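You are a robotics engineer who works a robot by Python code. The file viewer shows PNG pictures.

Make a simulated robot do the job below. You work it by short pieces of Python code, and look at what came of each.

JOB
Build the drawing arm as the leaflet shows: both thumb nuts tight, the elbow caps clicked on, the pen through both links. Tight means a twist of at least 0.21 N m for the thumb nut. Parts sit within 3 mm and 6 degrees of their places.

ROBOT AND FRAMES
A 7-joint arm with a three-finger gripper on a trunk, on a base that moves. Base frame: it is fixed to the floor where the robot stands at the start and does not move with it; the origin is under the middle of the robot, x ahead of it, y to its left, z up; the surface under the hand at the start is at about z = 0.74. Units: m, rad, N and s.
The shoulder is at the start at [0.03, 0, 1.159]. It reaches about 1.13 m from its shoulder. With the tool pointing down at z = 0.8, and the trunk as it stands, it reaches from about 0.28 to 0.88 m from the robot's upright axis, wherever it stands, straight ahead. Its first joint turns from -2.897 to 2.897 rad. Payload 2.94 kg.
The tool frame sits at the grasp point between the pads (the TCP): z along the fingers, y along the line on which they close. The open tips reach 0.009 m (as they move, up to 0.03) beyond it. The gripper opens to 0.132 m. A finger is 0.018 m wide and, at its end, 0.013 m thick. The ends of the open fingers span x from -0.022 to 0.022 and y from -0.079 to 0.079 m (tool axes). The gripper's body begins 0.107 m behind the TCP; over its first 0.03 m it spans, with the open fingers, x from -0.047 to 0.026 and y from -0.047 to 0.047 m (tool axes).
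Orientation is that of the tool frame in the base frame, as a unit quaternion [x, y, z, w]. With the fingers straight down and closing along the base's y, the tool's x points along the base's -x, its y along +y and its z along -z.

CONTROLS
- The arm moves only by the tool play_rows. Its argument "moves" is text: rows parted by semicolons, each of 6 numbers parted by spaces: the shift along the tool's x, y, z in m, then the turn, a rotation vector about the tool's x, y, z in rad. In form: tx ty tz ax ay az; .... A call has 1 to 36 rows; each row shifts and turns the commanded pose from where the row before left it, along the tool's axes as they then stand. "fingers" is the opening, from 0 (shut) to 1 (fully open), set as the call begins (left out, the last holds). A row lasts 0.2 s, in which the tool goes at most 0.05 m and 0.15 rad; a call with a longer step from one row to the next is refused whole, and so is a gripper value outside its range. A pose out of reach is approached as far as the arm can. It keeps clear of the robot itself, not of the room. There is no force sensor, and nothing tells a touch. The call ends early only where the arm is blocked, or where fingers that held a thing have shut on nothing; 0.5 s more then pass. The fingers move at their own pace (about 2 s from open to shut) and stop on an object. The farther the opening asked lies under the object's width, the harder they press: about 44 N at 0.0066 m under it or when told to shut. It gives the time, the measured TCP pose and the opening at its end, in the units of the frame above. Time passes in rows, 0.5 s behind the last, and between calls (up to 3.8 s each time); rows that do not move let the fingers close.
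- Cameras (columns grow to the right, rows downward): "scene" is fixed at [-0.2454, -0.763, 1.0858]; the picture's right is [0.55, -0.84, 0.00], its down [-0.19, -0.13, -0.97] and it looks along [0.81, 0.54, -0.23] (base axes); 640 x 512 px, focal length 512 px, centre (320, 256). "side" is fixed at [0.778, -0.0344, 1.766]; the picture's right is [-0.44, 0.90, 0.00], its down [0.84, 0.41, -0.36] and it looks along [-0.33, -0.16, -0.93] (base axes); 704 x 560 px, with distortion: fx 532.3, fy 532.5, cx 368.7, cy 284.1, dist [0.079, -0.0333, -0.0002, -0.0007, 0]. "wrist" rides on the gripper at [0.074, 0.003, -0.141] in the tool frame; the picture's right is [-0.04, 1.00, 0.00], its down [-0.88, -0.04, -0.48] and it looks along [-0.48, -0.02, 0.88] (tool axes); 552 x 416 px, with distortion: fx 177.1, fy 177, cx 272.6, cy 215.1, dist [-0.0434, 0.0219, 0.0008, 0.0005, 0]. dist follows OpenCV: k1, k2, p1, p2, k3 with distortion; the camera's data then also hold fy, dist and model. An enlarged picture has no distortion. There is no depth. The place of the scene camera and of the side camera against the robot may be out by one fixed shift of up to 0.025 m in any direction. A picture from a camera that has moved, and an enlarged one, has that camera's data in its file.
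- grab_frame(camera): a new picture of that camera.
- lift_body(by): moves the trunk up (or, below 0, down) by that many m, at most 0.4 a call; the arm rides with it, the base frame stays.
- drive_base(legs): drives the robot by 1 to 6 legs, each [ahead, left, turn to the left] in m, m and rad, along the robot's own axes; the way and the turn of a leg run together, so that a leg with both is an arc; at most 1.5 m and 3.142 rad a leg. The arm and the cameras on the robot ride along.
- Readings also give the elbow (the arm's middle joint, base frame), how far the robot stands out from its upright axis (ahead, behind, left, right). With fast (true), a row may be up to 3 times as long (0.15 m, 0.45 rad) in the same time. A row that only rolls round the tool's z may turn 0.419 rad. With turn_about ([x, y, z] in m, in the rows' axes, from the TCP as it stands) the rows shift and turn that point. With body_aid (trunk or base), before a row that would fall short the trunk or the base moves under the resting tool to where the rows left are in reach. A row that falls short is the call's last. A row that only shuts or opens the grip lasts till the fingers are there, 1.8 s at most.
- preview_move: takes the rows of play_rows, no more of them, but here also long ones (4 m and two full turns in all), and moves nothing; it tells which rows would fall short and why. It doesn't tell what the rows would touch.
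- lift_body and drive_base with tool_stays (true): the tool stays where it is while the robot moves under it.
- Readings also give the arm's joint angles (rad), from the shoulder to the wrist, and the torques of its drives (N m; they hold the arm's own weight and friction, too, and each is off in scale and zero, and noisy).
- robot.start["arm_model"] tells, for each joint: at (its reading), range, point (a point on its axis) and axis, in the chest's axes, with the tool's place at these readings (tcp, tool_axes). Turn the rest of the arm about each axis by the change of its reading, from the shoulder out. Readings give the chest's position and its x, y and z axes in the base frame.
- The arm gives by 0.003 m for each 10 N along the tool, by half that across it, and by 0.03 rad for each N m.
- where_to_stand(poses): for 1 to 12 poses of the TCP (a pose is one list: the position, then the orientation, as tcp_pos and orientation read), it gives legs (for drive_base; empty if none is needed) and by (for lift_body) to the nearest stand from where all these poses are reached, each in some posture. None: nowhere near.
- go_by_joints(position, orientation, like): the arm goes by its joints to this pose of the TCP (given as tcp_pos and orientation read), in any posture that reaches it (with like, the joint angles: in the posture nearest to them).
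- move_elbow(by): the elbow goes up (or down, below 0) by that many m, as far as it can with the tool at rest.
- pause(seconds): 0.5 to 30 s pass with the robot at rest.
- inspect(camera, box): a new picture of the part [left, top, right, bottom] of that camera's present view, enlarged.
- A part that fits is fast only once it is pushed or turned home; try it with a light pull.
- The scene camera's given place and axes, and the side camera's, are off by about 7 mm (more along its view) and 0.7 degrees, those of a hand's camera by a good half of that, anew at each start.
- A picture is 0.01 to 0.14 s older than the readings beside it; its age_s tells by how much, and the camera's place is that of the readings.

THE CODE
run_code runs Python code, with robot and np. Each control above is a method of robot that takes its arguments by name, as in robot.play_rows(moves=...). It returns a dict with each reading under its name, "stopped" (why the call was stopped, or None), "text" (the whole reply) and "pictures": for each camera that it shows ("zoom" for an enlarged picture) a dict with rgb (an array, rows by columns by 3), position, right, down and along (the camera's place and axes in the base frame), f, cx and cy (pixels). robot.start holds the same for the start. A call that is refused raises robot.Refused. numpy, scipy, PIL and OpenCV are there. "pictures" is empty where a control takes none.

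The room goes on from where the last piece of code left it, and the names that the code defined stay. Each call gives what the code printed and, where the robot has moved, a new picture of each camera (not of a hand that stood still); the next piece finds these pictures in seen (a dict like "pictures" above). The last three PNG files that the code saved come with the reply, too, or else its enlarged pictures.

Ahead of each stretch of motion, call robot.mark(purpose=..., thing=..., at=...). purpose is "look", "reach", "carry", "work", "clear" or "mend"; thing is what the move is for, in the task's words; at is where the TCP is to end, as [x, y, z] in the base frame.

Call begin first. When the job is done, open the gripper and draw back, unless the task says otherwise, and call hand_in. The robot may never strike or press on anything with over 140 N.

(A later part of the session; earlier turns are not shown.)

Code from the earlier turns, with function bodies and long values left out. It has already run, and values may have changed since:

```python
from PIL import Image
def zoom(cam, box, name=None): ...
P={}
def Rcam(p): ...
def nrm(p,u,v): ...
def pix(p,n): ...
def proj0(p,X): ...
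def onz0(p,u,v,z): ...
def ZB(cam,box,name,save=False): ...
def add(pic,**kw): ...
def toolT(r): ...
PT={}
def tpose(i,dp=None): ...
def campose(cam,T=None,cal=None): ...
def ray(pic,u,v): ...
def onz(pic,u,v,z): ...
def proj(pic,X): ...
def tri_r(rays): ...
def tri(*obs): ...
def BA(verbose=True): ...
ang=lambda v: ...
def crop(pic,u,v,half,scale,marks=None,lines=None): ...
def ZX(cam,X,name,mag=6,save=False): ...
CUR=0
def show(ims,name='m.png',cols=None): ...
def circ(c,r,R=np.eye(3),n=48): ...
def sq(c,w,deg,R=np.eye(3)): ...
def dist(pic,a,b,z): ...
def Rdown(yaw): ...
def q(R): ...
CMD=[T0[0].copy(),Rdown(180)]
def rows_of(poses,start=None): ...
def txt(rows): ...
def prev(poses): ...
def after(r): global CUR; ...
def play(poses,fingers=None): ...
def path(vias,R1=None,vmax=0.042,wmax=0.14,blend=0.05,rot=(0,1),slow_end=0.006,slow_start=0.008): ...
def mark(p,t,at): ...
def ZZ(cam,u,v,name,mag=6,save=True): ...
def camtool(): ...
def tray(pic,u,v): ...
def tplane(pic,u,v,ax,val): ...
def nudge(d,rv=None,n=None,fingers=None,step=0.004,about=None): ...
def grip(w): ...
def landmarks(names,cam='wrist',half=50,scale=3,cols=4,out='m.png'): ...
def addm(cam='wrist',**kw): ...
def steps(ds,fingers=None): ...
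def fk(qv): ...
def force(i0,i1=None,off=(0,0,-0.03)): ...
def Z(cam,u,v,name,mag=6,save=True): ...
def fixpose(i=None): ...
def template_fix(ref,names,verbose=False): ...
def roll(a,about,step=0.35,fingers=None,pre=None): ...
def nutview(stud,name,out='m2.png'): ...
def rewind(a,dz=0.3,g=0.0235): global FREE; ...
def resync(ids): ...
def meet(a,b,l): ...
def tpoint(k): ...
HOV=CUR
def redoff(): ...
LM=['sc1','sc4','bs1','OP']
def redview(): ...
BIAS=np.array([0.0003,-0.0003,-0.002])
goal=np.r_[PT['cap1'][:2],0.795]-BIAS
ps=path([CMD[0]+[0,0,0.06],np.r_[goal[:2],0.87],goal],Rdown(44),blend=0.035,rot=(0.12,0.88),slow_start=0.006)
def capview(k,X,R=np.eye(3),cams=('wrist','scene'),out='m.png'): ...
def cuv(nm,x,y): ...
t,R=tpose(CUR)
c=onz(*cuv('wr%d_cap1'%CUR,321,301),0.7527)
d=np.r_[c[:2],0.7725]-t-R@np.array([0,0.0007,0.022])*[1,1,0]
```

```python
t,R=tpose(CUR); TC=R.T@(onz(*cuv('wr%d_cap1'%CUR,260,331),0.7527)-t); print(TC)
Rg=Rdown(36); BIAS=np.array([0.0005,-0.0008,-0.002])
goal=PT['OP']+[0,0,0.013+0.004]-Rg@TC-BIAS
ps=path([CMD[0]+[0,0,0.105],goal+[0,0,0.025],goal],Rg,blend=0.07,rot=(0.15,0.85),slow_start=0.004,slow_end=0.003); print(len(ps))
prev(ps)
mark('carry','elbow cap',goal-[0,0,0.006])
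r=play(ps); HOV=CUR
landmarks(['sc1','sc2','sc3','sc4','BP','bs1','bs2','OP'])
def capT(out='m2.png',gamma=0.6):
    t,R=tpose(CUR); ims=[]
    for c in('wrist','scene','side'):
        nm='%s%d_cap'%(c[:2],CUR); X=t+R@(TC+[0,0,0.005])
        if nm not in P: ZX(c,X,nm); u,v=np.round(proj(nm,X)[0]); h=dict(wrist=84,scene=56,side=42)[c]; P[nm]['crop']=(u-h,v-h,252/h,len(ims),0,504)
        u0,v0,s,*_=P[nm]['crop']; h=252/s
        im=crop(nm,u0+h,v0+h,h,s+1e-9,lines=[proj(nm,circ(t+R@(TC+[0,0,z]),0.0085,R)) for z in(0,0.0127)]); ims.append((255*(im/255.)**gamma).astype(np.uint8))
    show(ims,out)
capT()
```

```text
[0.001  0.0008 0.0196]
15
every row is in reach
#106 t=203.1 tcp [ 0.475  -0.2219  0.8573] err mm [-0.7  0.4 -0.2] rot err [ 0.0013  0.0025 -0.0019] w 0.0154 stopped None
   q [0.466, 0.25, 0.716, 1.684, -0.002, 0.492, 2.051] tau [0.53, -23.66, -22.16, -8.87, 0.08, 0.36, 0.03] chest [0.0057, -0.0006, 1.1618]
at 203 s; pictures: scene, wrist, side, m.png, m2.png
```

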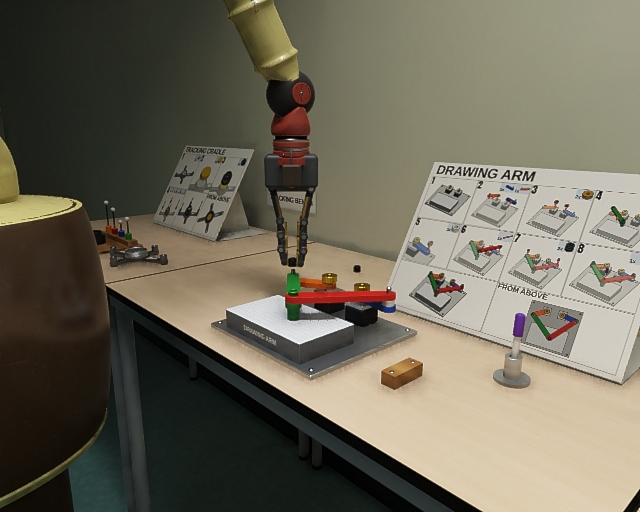

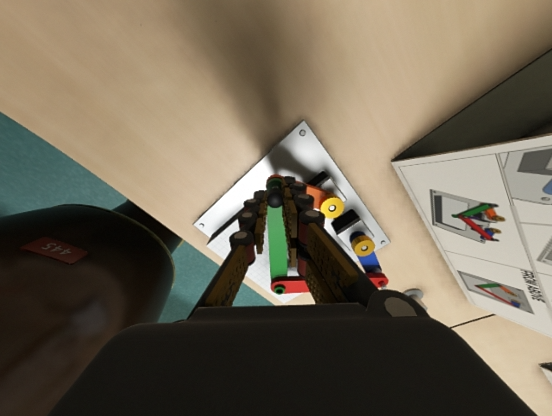

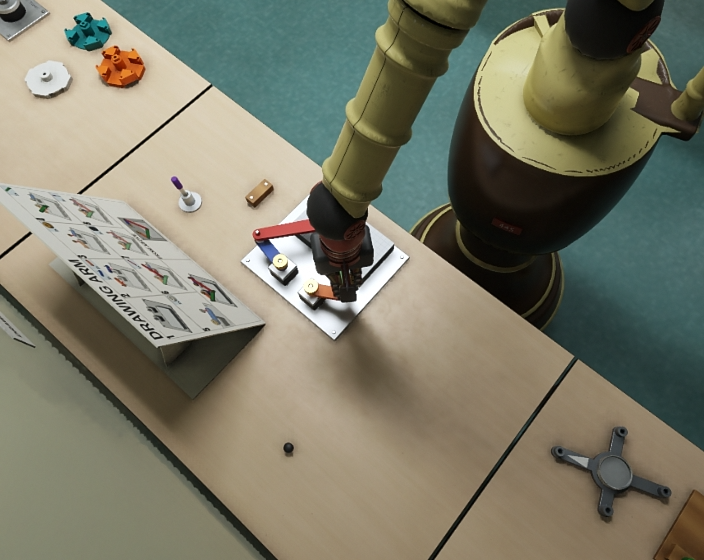

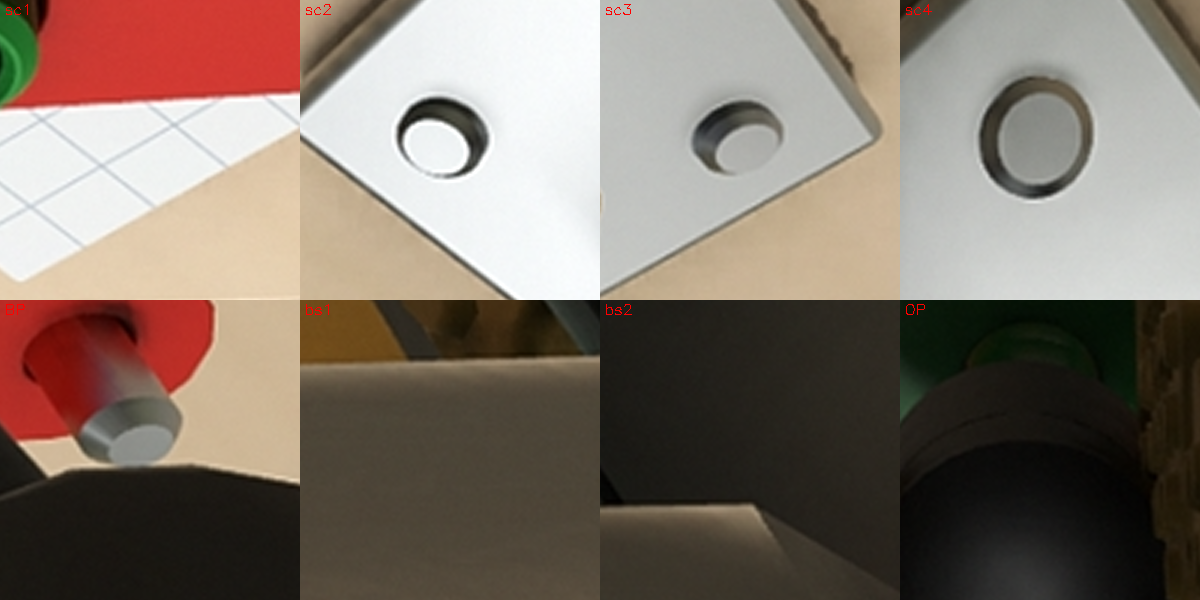

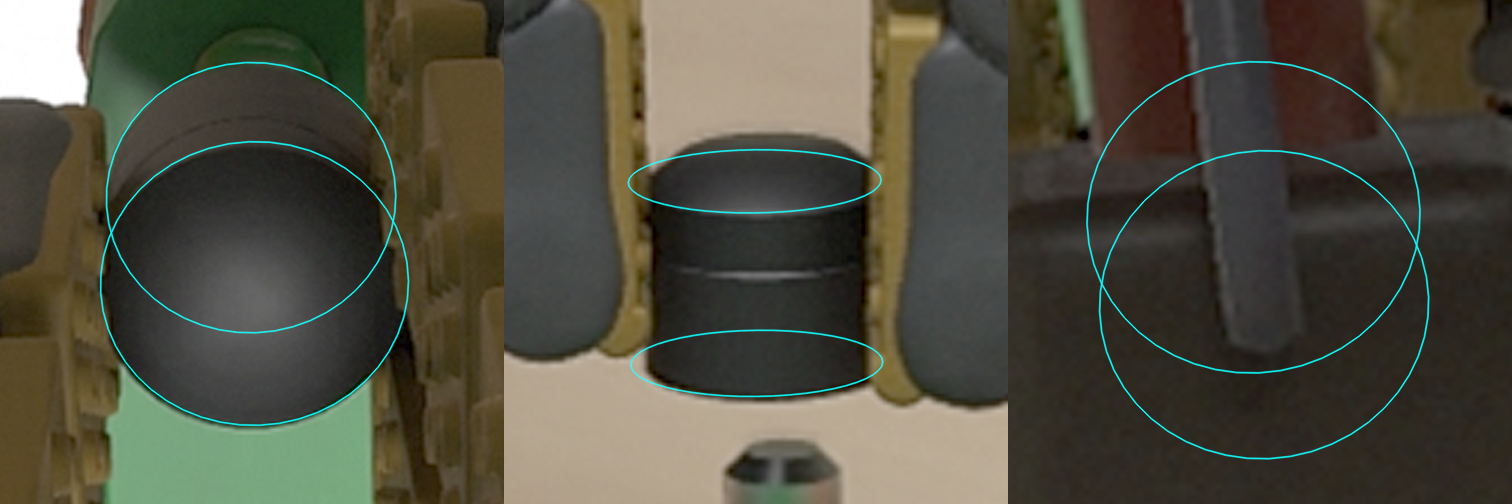

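```python
addm(sc2=(436,146),sc3=(748,149),sc4=(1039,139),BP=(140,443)); t,R=fixpose()
def capoff(k):
    t,R=tpose(CUR); off=(PT[k]-t-R@(TC+[0,0,0.0128]))*1e3; print('off',off,'err',(t-CMD[0])*1e3); return off
off=capoff('OP'); assert np.abs(off[:2]).max()<3.2 and -7.5<off[2]<-1
e=(t-CMD[0])*1e3; corr=0.6*(e[:2]-[0.4,-0.7])
h=-off[2]+2.5
r=steps([[off[0]+corr[0],off[1]+corr[1],-0.15*h],[0,0,-0.35*h],[0,0,-0.3*h],[0,0,-0.2*h]])
print(force(HOV)); LM=['sc2','sc3','sc4']
t,R=template_fix(HOV,LM,True); off=capoff('OP'); capT()
```

```text
pose fix [-0.0001 -0.0011 -0.0001 -0.0003  0.0003  0.0001] res [ 0.4 -0.5 -1.2 -1.  -0.1  0.3  0.9  1. ]
off [ 1.3008 -0.1486 -5.8959] err [-0.7101 -0.6816 -0.3005]
#107 t=204.2 tcp [ 0.4762 -0.2241  0.8476] err mm [-0.1 -1.6 -1.5] rot err [ 0.0019  0.0006 -0.0019] w 0.0154 stopped None
   q [0.466, 0.267, 0.723, 1.676, 0.002, 0.475, 2.047] tau [0.69, -23.79, -21.4, -8.11, -0.21, 0.5, 0.12] chest [0.006, -0.0007, 1.1618]
[-1.29 -1.09 -0.33 -0.05]
sc2 0.97218835 3 0
sc3 0.9650896 2 1
sc4 0.9734919 3 1
pose fix [-0.0002  0.0007  0.0001  0.0004  0.0002  0.    ] res [-0.2  0.   0.  -0.1 -0.1 -0. ]
off [0.1782 0.2267 3.6194] err [-0.2861 -0.9613 -1.4223]
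at 204 s; pictures: scene, wrist, side, m2.png
```

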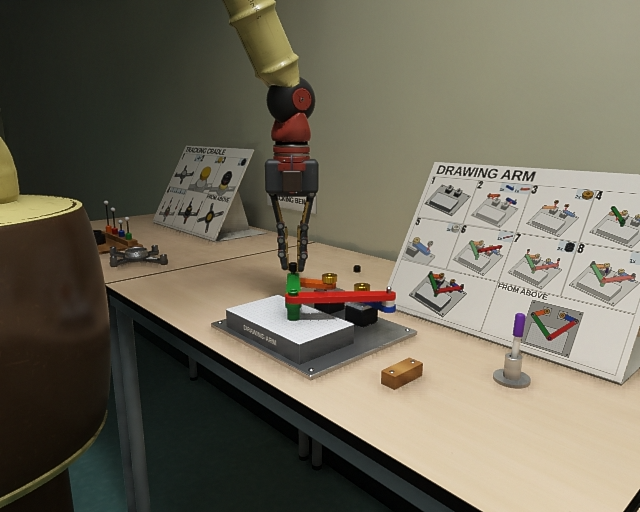

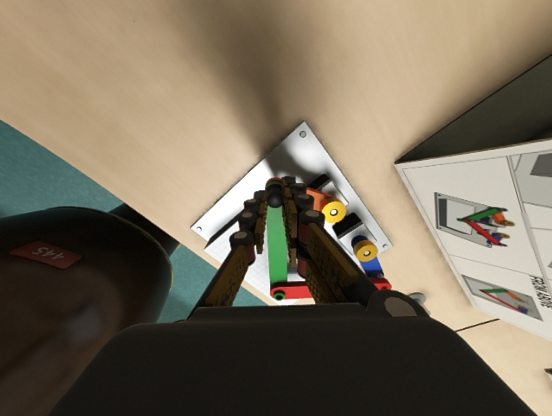

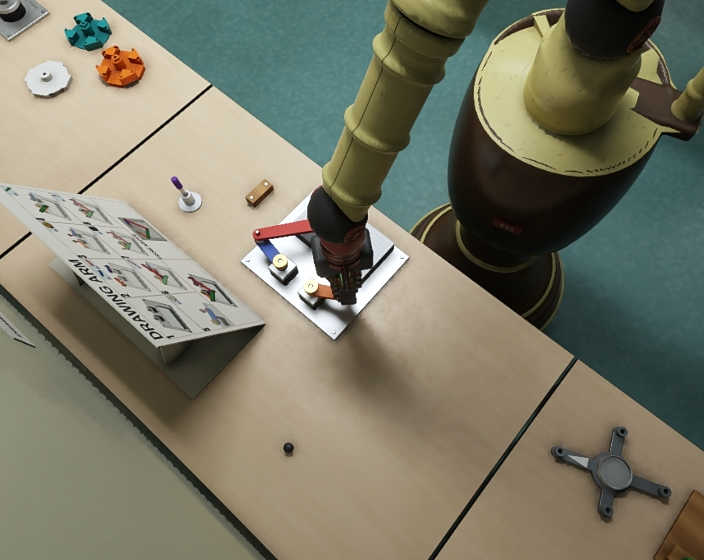

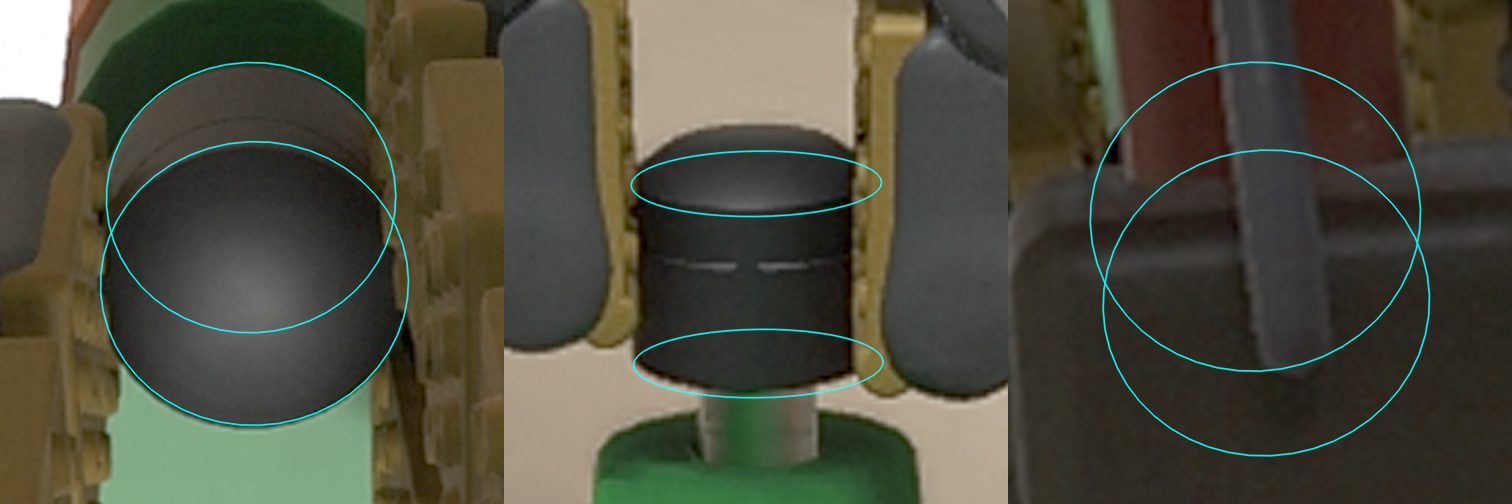

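```python
mark('work','elbow cap',CMD[0]-[0,0,0.008])
r=steps([[0.1,0.1,-2.5],[0,0,-2.5],[0,0,-2],[0,0,-2],[0,0,-2]])
print(force(HOV))
t,R=template_fix(HOV,LM); off=capoff('OP'); capT()
```

```text
#108 t=205.3 tcp [ 0.4769 -0.2235  0.8423] err mm [ 0.5 -1.1  4.2] rot err [-0.0012  0.0038 -0.0019] w 0.0154 stopped None
   q [0.463, 0.283, 0.724, 1.665, -0.007, 0.471, 2.058] tau [-1.44, -17.24, -16.45, -6.59, 0.3, -0.65, 0.1] chest [0.0027, -0.0008, 1.1625]
[  3.84   0.87 -16.5   -0.03]
pose fix [-0.0003  0.0004 -0.0003  0.0002  0.     -0.0001] res [-0.  -0.1  0.  -0.  -0.1  0.1]
off [-0.285  -0.0278  9.33  ] err [ 0.1742 -0.6972  3.8705]
at 205 s; pictures: scene, wrist, side, m2.png
```

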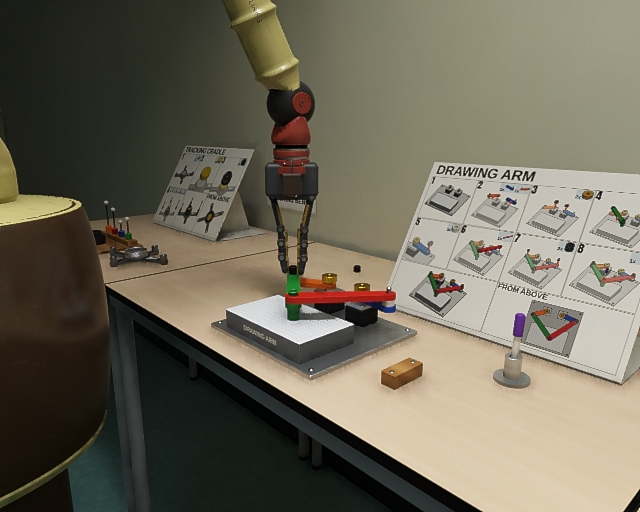

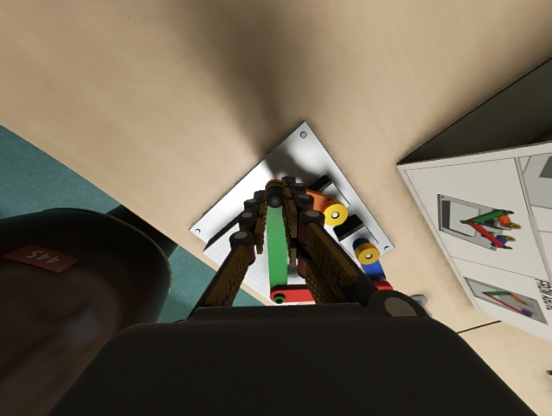

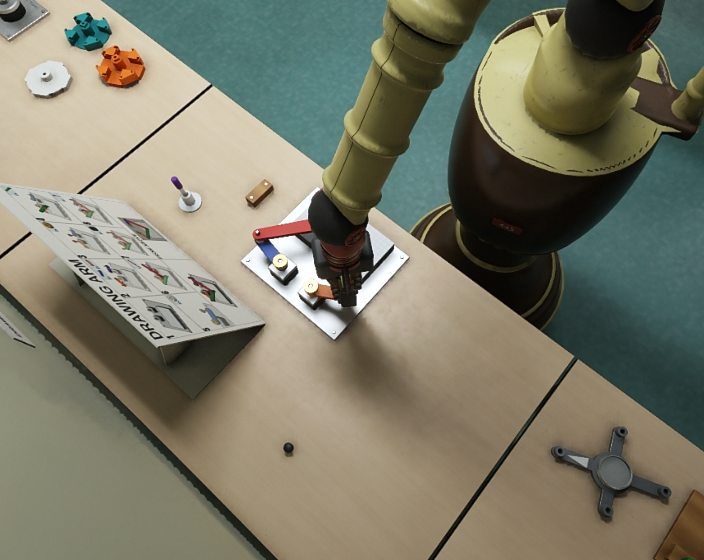

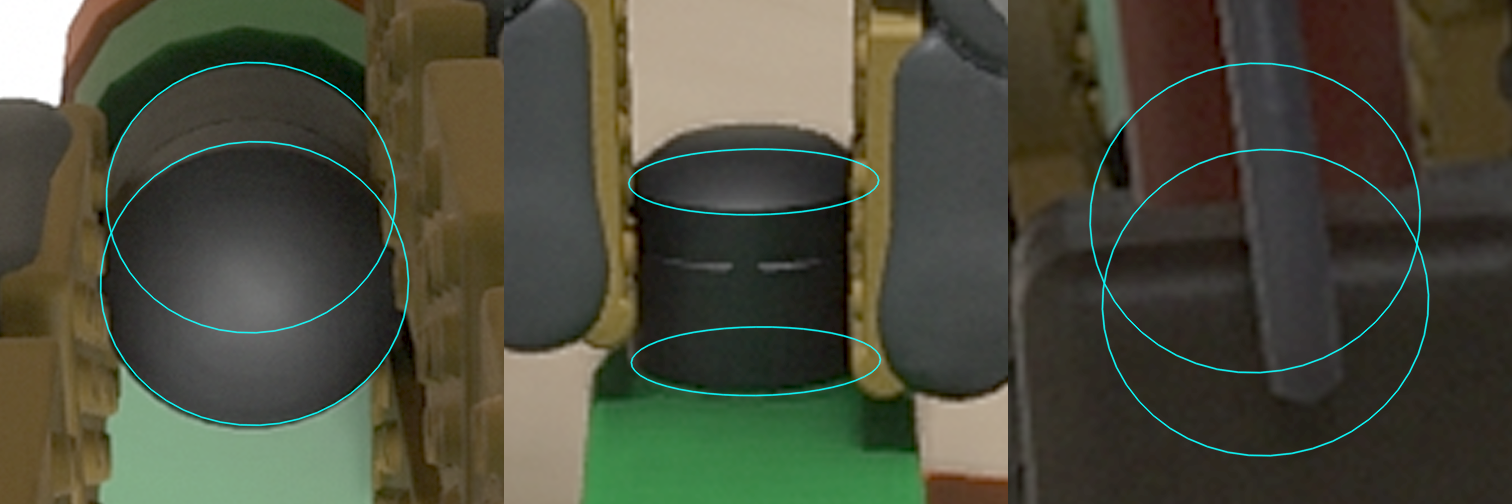

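```python
r=steps([[0,0,3],[0,0,2.5],[0,0,1.6]])
print(force(HOV))
t,R=template_fix(HOV,LM); off=capoff('OP'); capT()
```

```text
#109 t=206.1 tcp [ 0.4769 -0.2235  0.8424] err mm [ 0.5 -1.1 -2.8] rot err [ 0.0013  0.0025 -0.0019] w 0.0154 stopped None
   q [0.464, 0.278, 0.726, 1.67, -0.002, 0.469, 2.053] tau [-0.52, -25.5, -23.04, -8.74, 0.02, 0.3, 0.1] chest [0.0051, -0.0017, 1.1616]
[ 0.1   0.56  2.49 -0.02]
pose fix [-0.0004  0.0003 -0.0002  0.0001  0.0001  0.0002] res [ 0.1 -0.  -0.  -0.  -0.2  0. ]
off [-0.2112  0.02    9.124 ] err [ 0.063  -0.8262 -3.0247]
at 206 s; pictures: scene, wrist, side, m2.png
```

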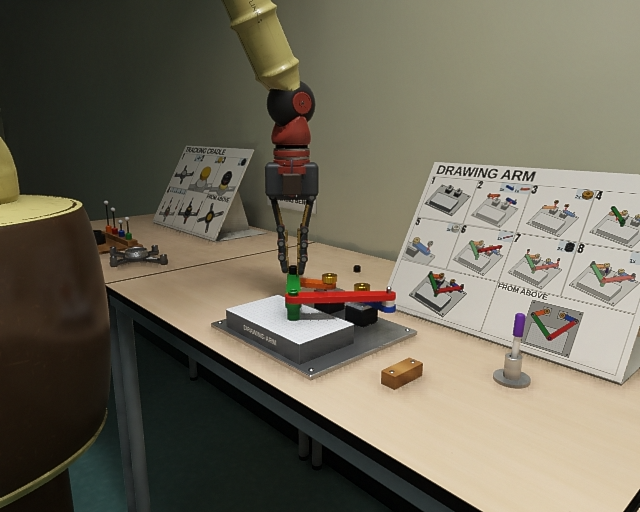

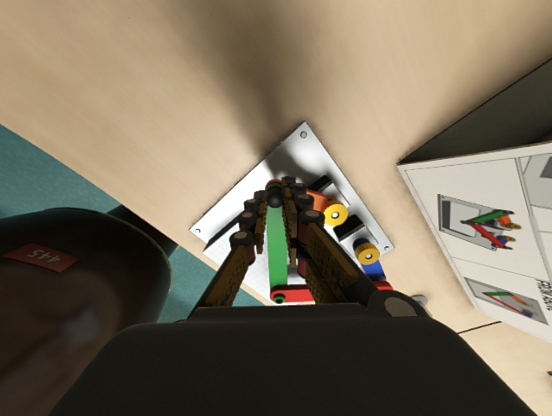

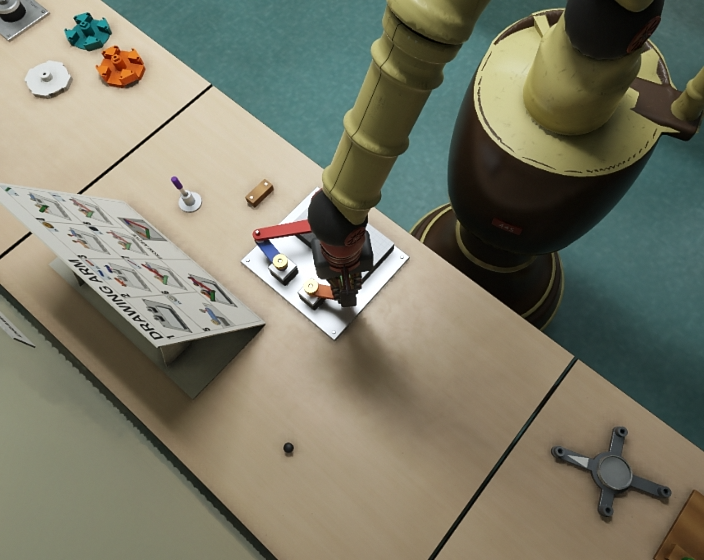

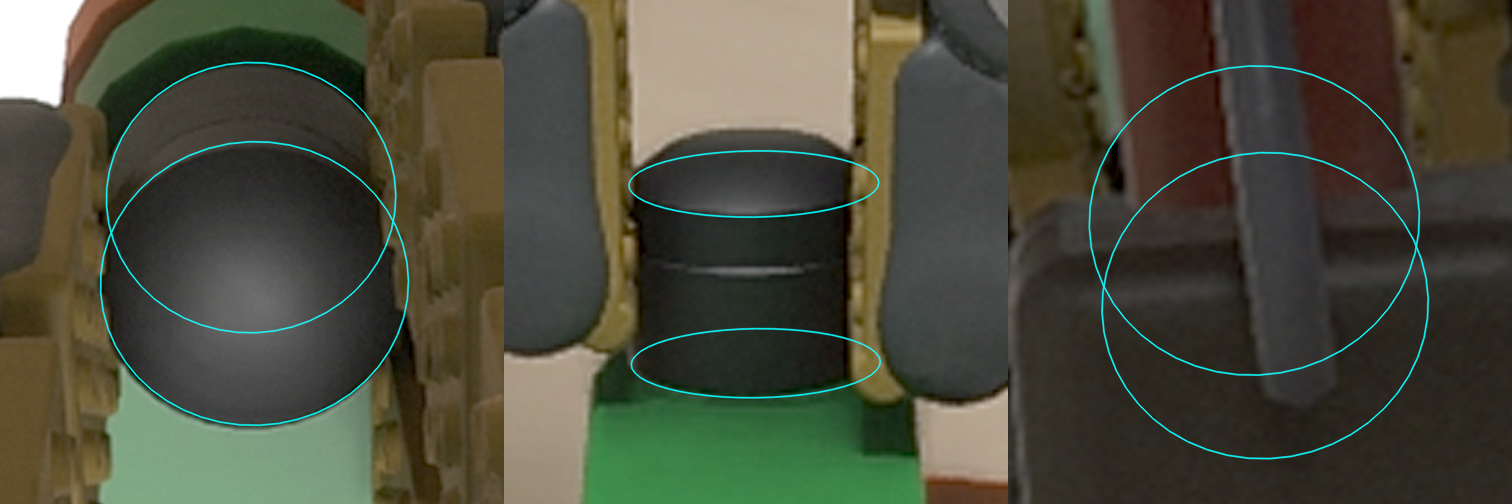

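```python
r=steps([[0,0,1.5]])
print(force(HOV))
t,R=template_fix(HOV,LM); off=capoff('OP'); capT()
```

```text
#110 t=207.4 tcp [ 0.4773 -0.2233  0.845 ] err mm [ 0.9 -0.9 -1.7] rot err [ 0.0038  0.0012 -0.0019] w 0.0154 stopped None
   q [0.468, 0.274, 0.724, 1.672, 0.002, 0.473, 2.046] tau [1.45, -24.09, -21.58, -8.35, -0.21, 0.18, 0.05] chest [0.0049, -0.0012, 1.1618]
[-0.69 -1.96 -0.94 -0.01]
pose fix [-0.0011 -0.0003  0.0003 -0.0008  0.0003 -0.0002] res [ 0.2  0.  -0.   0.4 -0.2 -0. ]
off [-0.0331  0.4242  5.9936] err [-0.1515 -1.2822 -1.3957]
at 207 s; pictures: scene, wrist, side, m2.png
```

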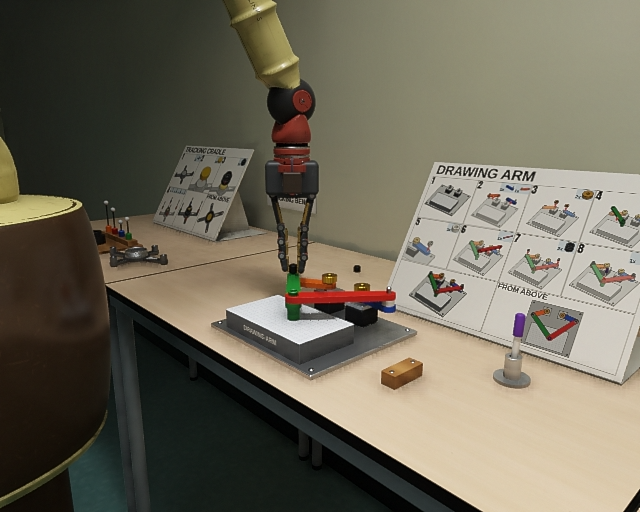

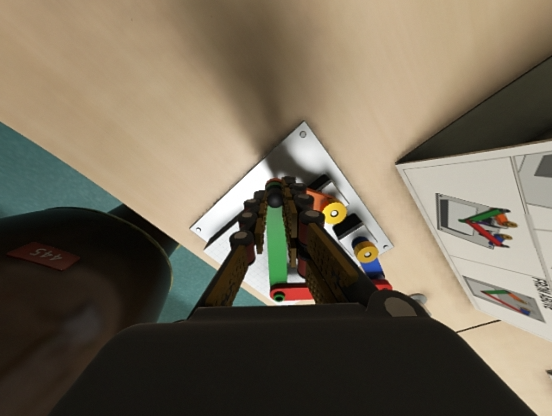

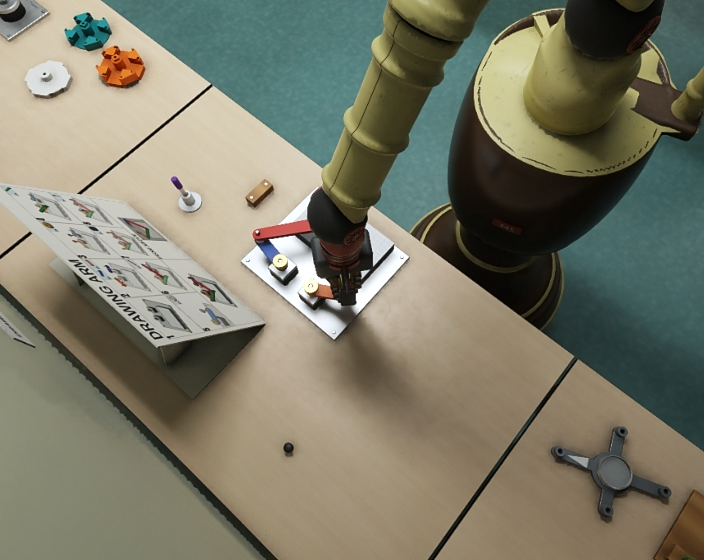

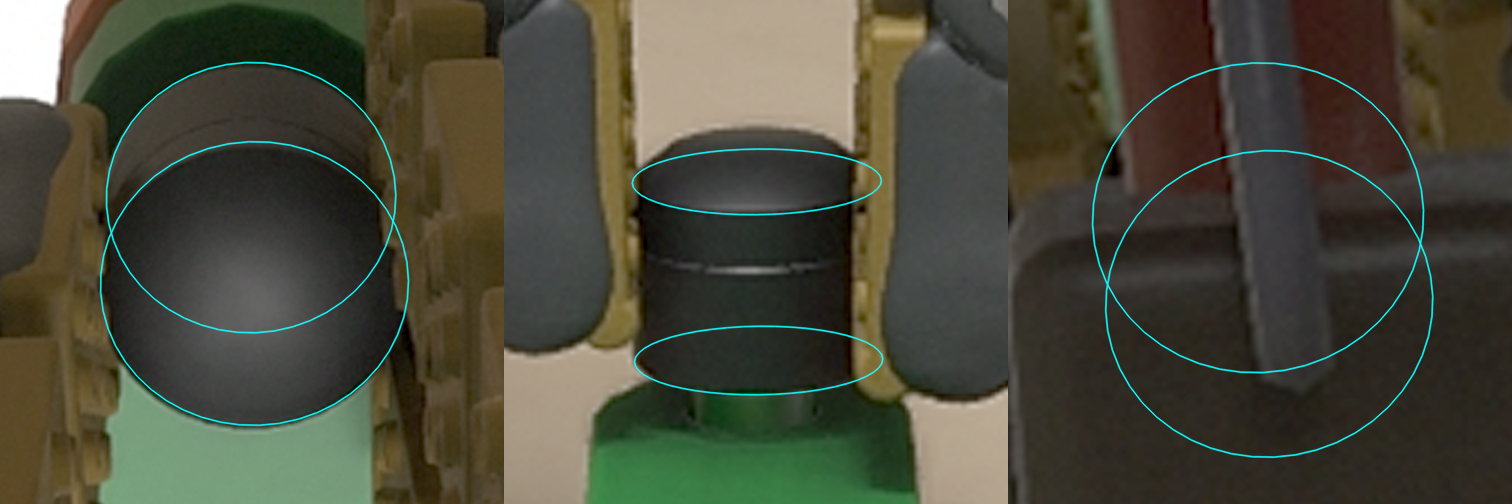

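```python
mark('work','elbow cap',CMD[0]-[0,0,0.003])
r=steps([[0.1,0.4,3],[0,0,4],[0,0,4],[0,0,2]]); F0=CUR
t,R=template_fix(HOV,LM); off=capoff('OP'); capT('m1.png')
assert np.abs(off[:2]).max()<2.5
e=(t-CMD[0])*1e3; corr=0.6*(e[:2]-[0.0,-0.9]); h=-off[2]+4
r=steps([[off[0]+corr[0],off[1]+corr[1],-0.15*h],[0,0,-0.35*h],[0,0,-0.3*h],[0,0,-0.2*h]])
print(force(F0))
t,R=template_fix(HOV,LM); off=capoff('OP'); capT()
```

```text
#111 t=209.0 tcp [ 0.4756 -0.2237  0.8572] err mm [-0.9 -1.7 -2.5] rot err [ 0.0013  0.0025 -0.0019] w 0.0154 stopped None
   q [0.466, 0.251, 0.712, 1.681, 0.0, 0.496, 2.049] tau [-0.11, -24.23, -22.31, -8.93, 0.03, 0.35, 0.12] chest [0.0048, -0.0015, 1.1618]
pose fix [ 0.0003 -0.0004  0.0003  0.0001  0.     -0.0002] res [-0.   0.2 -0.1  0.   0.3 -0.2]
off [ 0.296   0.9476 -6.1974] err [-0.5476 -2.1517 -2.2034]
#112 t=210.0 tcp [ 0.4778 -0.2234  0.849 ] err mm [ 1.3 -1.6 -0.5] rot err [ 0.0013  0.0025 -0.0019] w 0.0154 stopped None
   q [0.466, 0.267, 0.721, 1.676, 0.0, 0.48, 2.049] tau [0.72, -24.93, -21.87, -8.07, -0.14, 0.22, 0.13] chest [0.0049, -0.0015, 1.1618]
[-0.68 -1.29 -0.46 -0.02]
pose fix [-0.0017  0.      0.0002  0.0003  0.0009 -0.0002] res [-0.1  0.2 -0.2  0.  -0.   0.1]
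off [0.1446 0.2225 2.058 ] err [-0.3345 -1.6316 -0.2604]
at 210 s; pictures: scene, wrist, side, m1.png, m2.png
```

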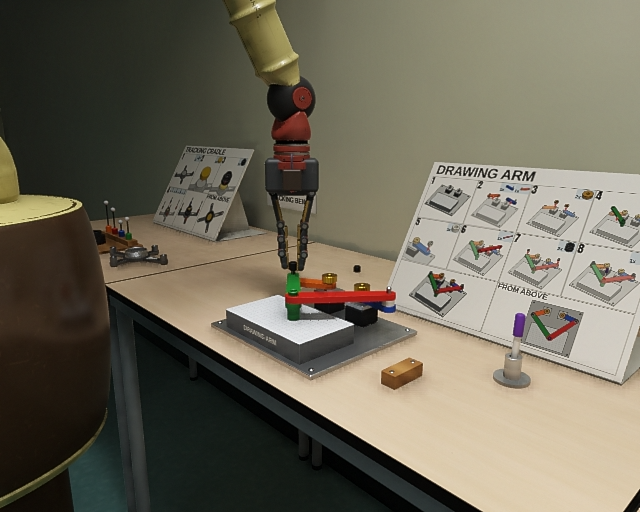

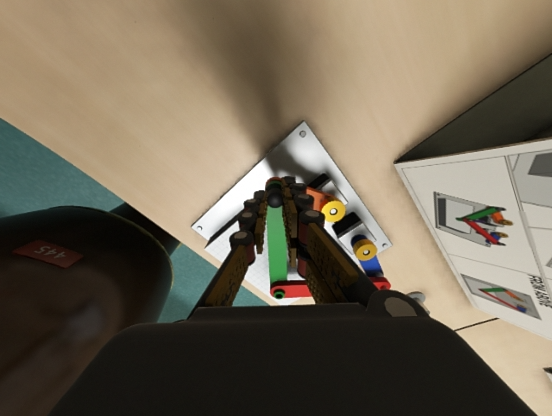

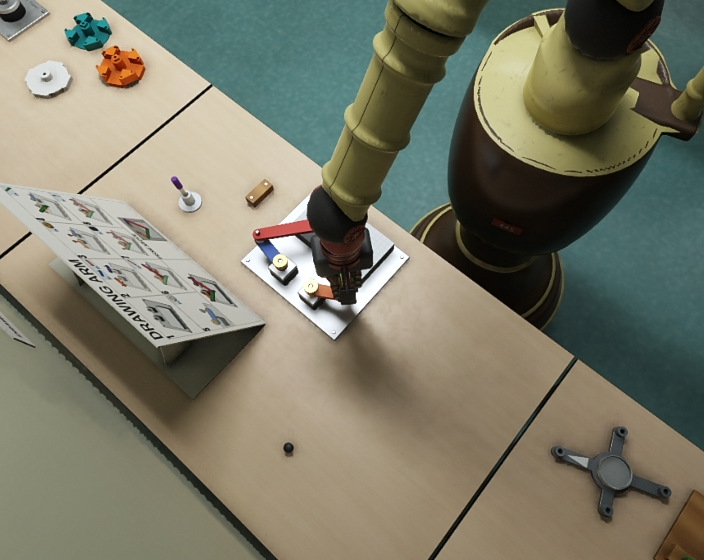

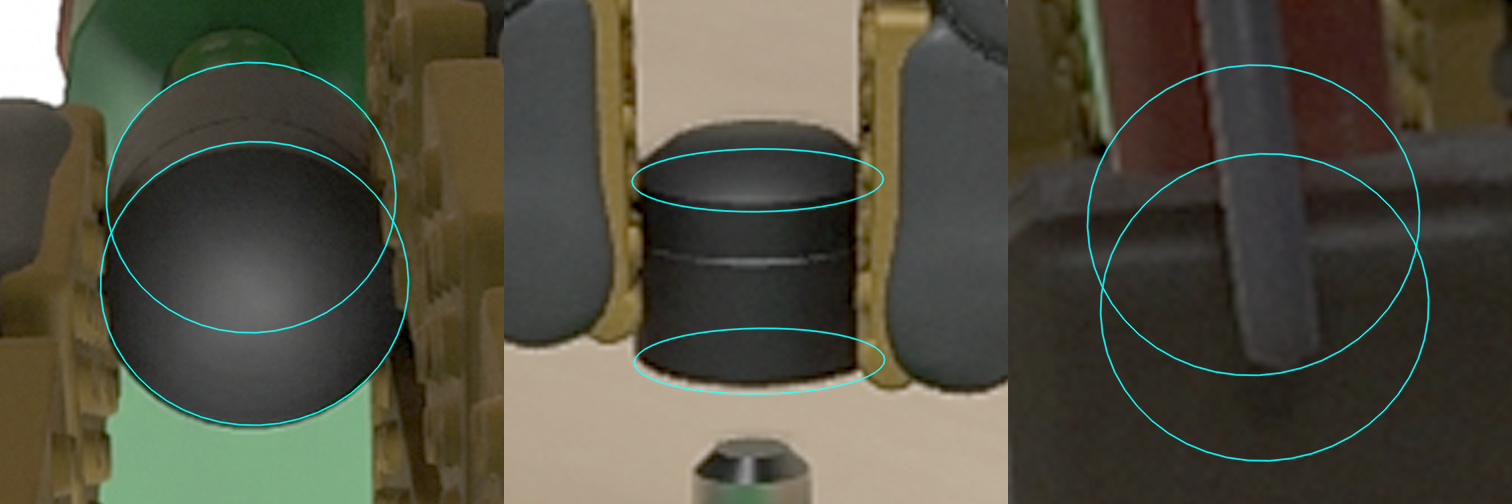

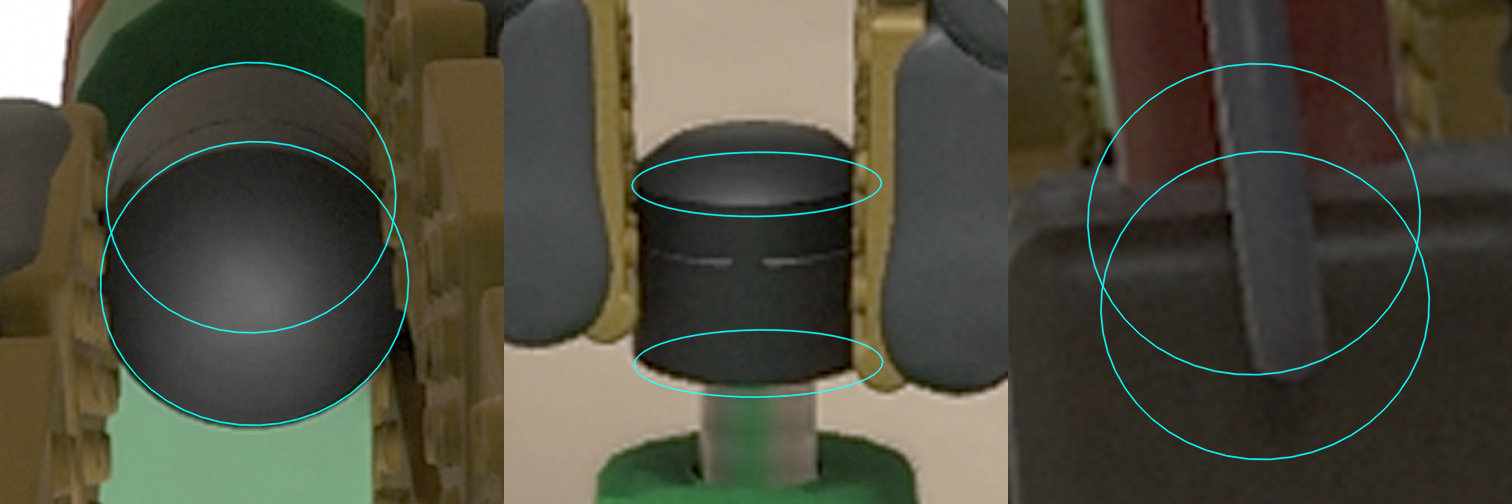

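```python
def captop(k):
    """height of the cap's crown over the pin's top (mm), from the scene camera"""
    p=ZX('scene',PT[k],'tmp'); zs=np.arange(0.022,0.0,-0.00005)
    uv=proj('tmp',PT[k]+np.outer(zs,[0,0,1])); g=p['rgb'].astype('f4').mean(2)
    from scipy.ndimage import map_coordinates
    pr=np.mean([map_coordinates(g,[uv[:,1],uv[:,0]+du],order=1) for du in(-2,-1,0,1,2)],0)
    i=np.argmax(pr<(pr[:20].mean()+45)/2); return round(zs[i]*1e3,2)
print('crown',captop('OP'))
for dz in([-2.5,-2.5],[-2],[-2],[-2],[-2],[-2]):
    r=steps([[0,0,z] for z in dz]); f=force(F0); print('   force',f,'crown',captop('OP'))
    if f[2]<-26: break
t,R=template_fix(HOV,LM); off=capoff('OP'); capT()
```

```text
crown 15.2
#113 t=210.8 tcp [ 0.4764 -0.2229  0.844 ] err mm [-0.1 -1.1 -0.5] rot err [ 0.0013  0.0025 -0.0019] w 0.0154 stopped None
   q [0.464, 0.278, 0.724, 1.669, -0.002, 0.471, 2.051] tau [0.48, -24.4, -21.73, -8.19, 0.06, 0.19, 0.03] chest [0.0048, -0.0014, 1.1618]
   force [ 0.08 -0.24 -1.2   0.06] crown 8.7
#114 t=211.1 tcp [ 0.4765 -0.2228  0.8437] err mm [ 0.  -1.   1.2] rot err [ 0.0013  0.0025 -0.0019] w 0.0154 stopped None
   q [0.464, 0.279, 0.724, 1.667, -0.002, 0.473, 2.053] tau [-0.2, -22.38, -20.71, -8.16, -0.03, -0.06, 0.11] chest [0.0045, -0.0012, 1.1616]
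   force [ 1.   -0.65 -5.18  0.02] crown 8.85
#115 t=211.6 tcp [ 0.4765 -0.2229  0.8436] err mm [ 0.  -1.1  3.1] rot err [ 0.0019  0.0006 -0.0019] w 0.0154 stopped None
   q [0.466, 0.281, 0.724, 1.667, 0.002, 0.471, 2.049] tau [0.41, -20.02, -18.84, -7.52, -0.21, -0.11, 0.11] chest [0.004, 0.0003, 1.1619]
   force [ 0.67 -1.92 -9.8   0.02] crown 8.55
#116 t=212.0 tcp [ 0.4768 -0.2235  0.8419] err mm [ 0.3 -1.7  3.4] rot err [ 0.0038  0.0012 -0.0019] w 0.0154 stopped None
   q [0.466, 0.281, 0.724, 1.665, 0.002, 0.469, 2.046] tau [2.57, -18.93, -18.22, -7.46, -0.53, -0.45, 0.12] chest [0.004, 0.0005, 1.1619]
   force [  0.21  -5.39 -12.77  -0.02] crown 8.5
#117 t=212.4 tcp [ 0.4768 -0.2234  0.8418] err mm [ 0.3 -1.6  5.3] rot err [ 0.0013  0.0025 -0.0019] w 0.0154 stopped None
   q [0.464, 0.284, 0.724, 1.663, 0.0, 0.471, 2.051] tau [0.93, -16.77, -16.52, -6.86, -0.04, -0.75, 0.04] chest [0.0025, -0.0011, 1.1622]
   force [  2.72  -2.51 -17.91   0.05] crown 7.6
#118 t=212.8 tcp [ 0.4768 -0.2234  0.8418] err mm [ 0.3 -1.6  7.3] rot err [ 0.0013  0.0025 -0.0019] w 0.0154 stopped None
   q [0.464, 0.286, 0.724, 1.662, -0.002, 0.473, 2.053] tau [0.16, -14.77, -14.88, -6.56, -0.12, -1.14, 0.12] chest [0.0023, 0.0005, 1.1615]
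   force [  3.92  -2.92 -23.05   0.01] crown 7.6
pose fix [-0.0003  0.0003  0.0002  0.0004  0.0003 -0.0001] res [-0.2  0.1 -0.1 -0.1  0.1  0. ]
off [-0.2128 -0.0768  9.3251] err [ 0.0036 -1.3356  7.4719]
at 213 s; pictures: scene, wrist, side, m2.png
```

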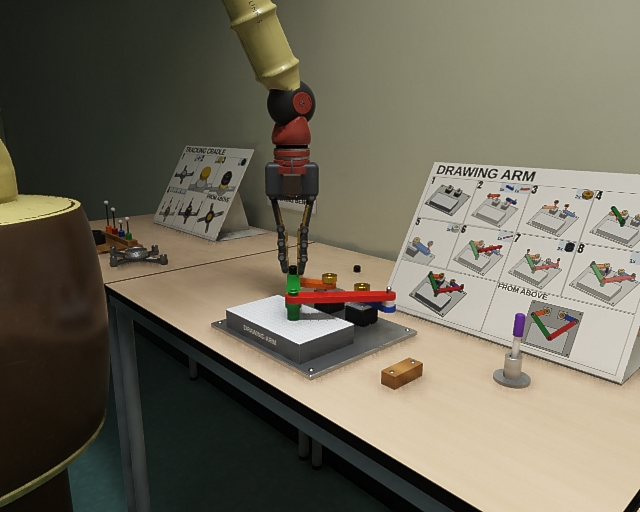

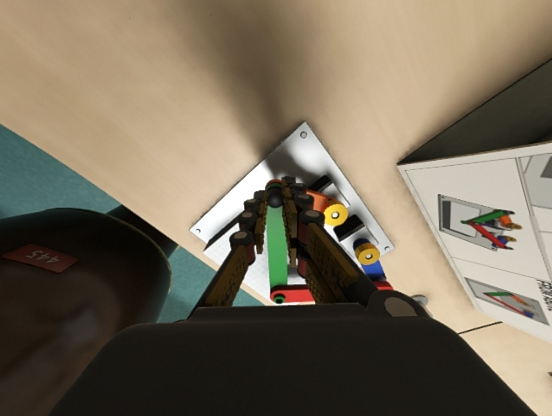

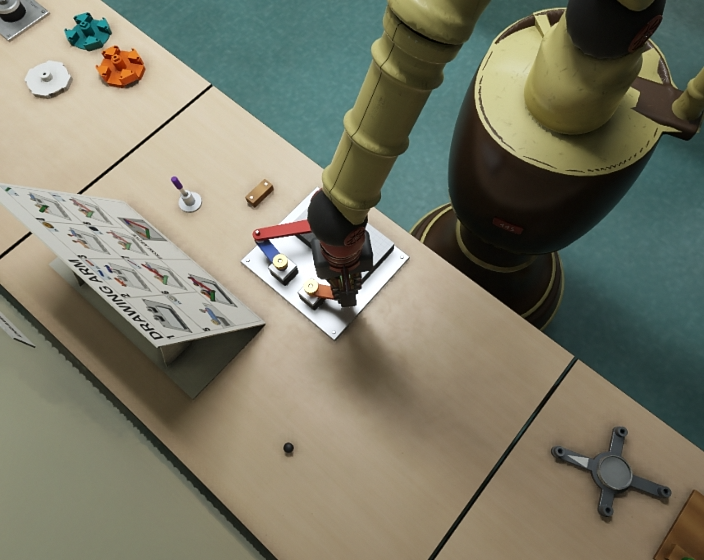

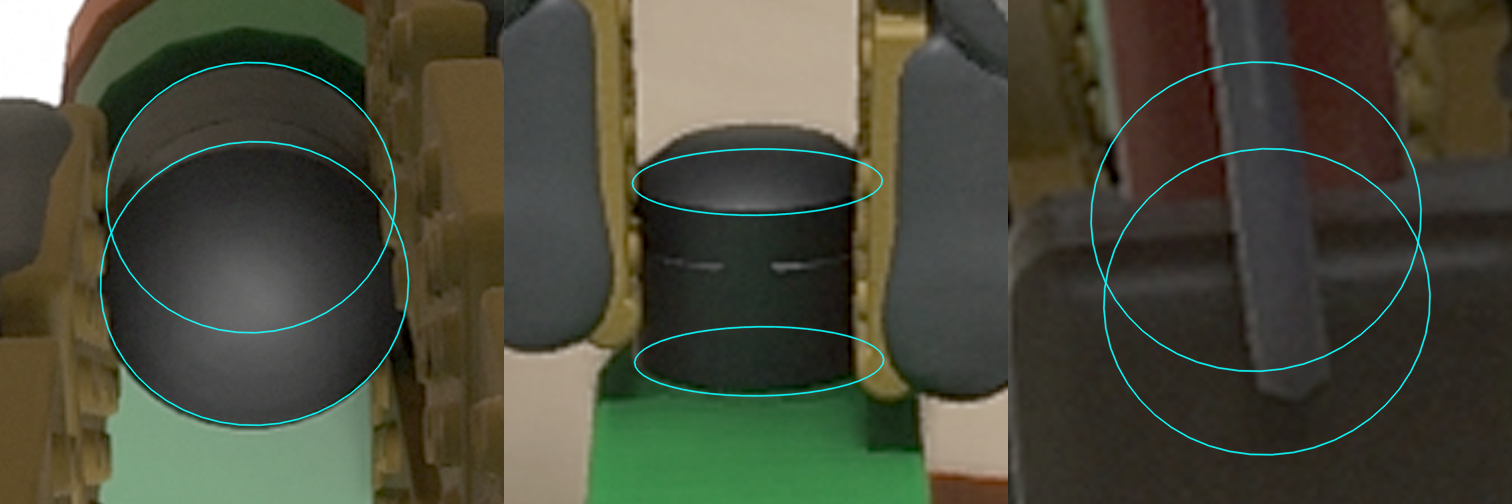

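```python
for dz in([3.5,3.5,2,1.3],[0.8],[0.7],[0.5]):
    r=steps([[0,0,z] for z in dz]); f=force(F0); c=captop('OP'); print('   cmd z',CMD[0][2],'force',f,'crown',c)
    if c>8.3 or f[2]>7.5: break
t,R=template_fix(HOV,LM); off=capoff('OP'); capT()
```

```text
#119 t=213.8 tcp [ 0.4768 -0.2234  0.8419] err mm [ 0.3 -1.6 -2.9] rot err [ 0.0013  0.0025 -0.0019] w 0.0154 stopped None
   q [0.464, 0.278, 0.726, 1.67, 0.0, 0.469, 2.049] tau [1.5, -24.32, -22.07, -8.1, -0.21, 0.58, 0.1] chest [0.0047, -0.0015, 1.1616]
   cmd z 0.8448076207510385 force [-1.91 -1.73  0.46 -0.  ] crown 7.65
#120 t=214.1 tcp [ 0.4768 -0.2235  0.8419] err mm [ 0.3 -1.7 -3.7] rot err [ 0.0038  0.0012 -0.0019] w 0.0154 stopped None
   q [0.466, 0.278, 0.726, 1.67, 0.002, 0.469, 2.046] tau [1.96, -26.63, -22.59, -8.01, -0.21, 0.61, 0.05] chest [0.0051, -0.0014, 1.1617]
   cmd z 0.8456076207510386 force [-2.47 -1.77  3.42  0.03] crown 7.65
#121 t=214.4 tcp [ 0.4768 -0.2235  0.8419] err mm [ 0.3 -1.7 -4.4] rot err [ 0.0038  0.0012 -0.0019] w 0.0154 stopped None
   q [0.466, 0.276, 0.726, 1.672, 0.003, 0.468, 2.044] tau [2.23, -27.77, -23.42, -8.14, -0.26, 0.81, 0.05] chest [0.0069, -0.0006, 1.1613]
   cmd z 0.8463076207510386 force [-3.3  -1.87  6.19  0.02] crown 7.65
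#122 t=215.0 tcp [ 0.4771 -0.2235  0.8454] err mm [ 0.6 -1.7 -1.4] rot err [ 0.0013  0.0025 -0.0019] w 0.0154 stopped None
   q [0.464, 0.272, 0.723, 1.672, 0.0, 0.475, 2.051] tau [-0.08, -24.38, -22.22, -8.55, -0.09, 0.34, 0.11] chest [0.0052, -0.0023, 1.1618]
   cmd z 0.8468076207510385 force [-0.33 -0.38 -0.08  0.02] crown 11.7
pose fix [-0.0009  0.0003  0.0007 -0.0003  0.0005 -0.0005] res [-0.1  0.  -0.   0.3 -0.1 -0. ]
off [0.0424 0.0995 5.248 ] err [-0.2479 -1.4871 -0.7509]
at 215 s; pictures: scene, wrist, side, m2.png
```

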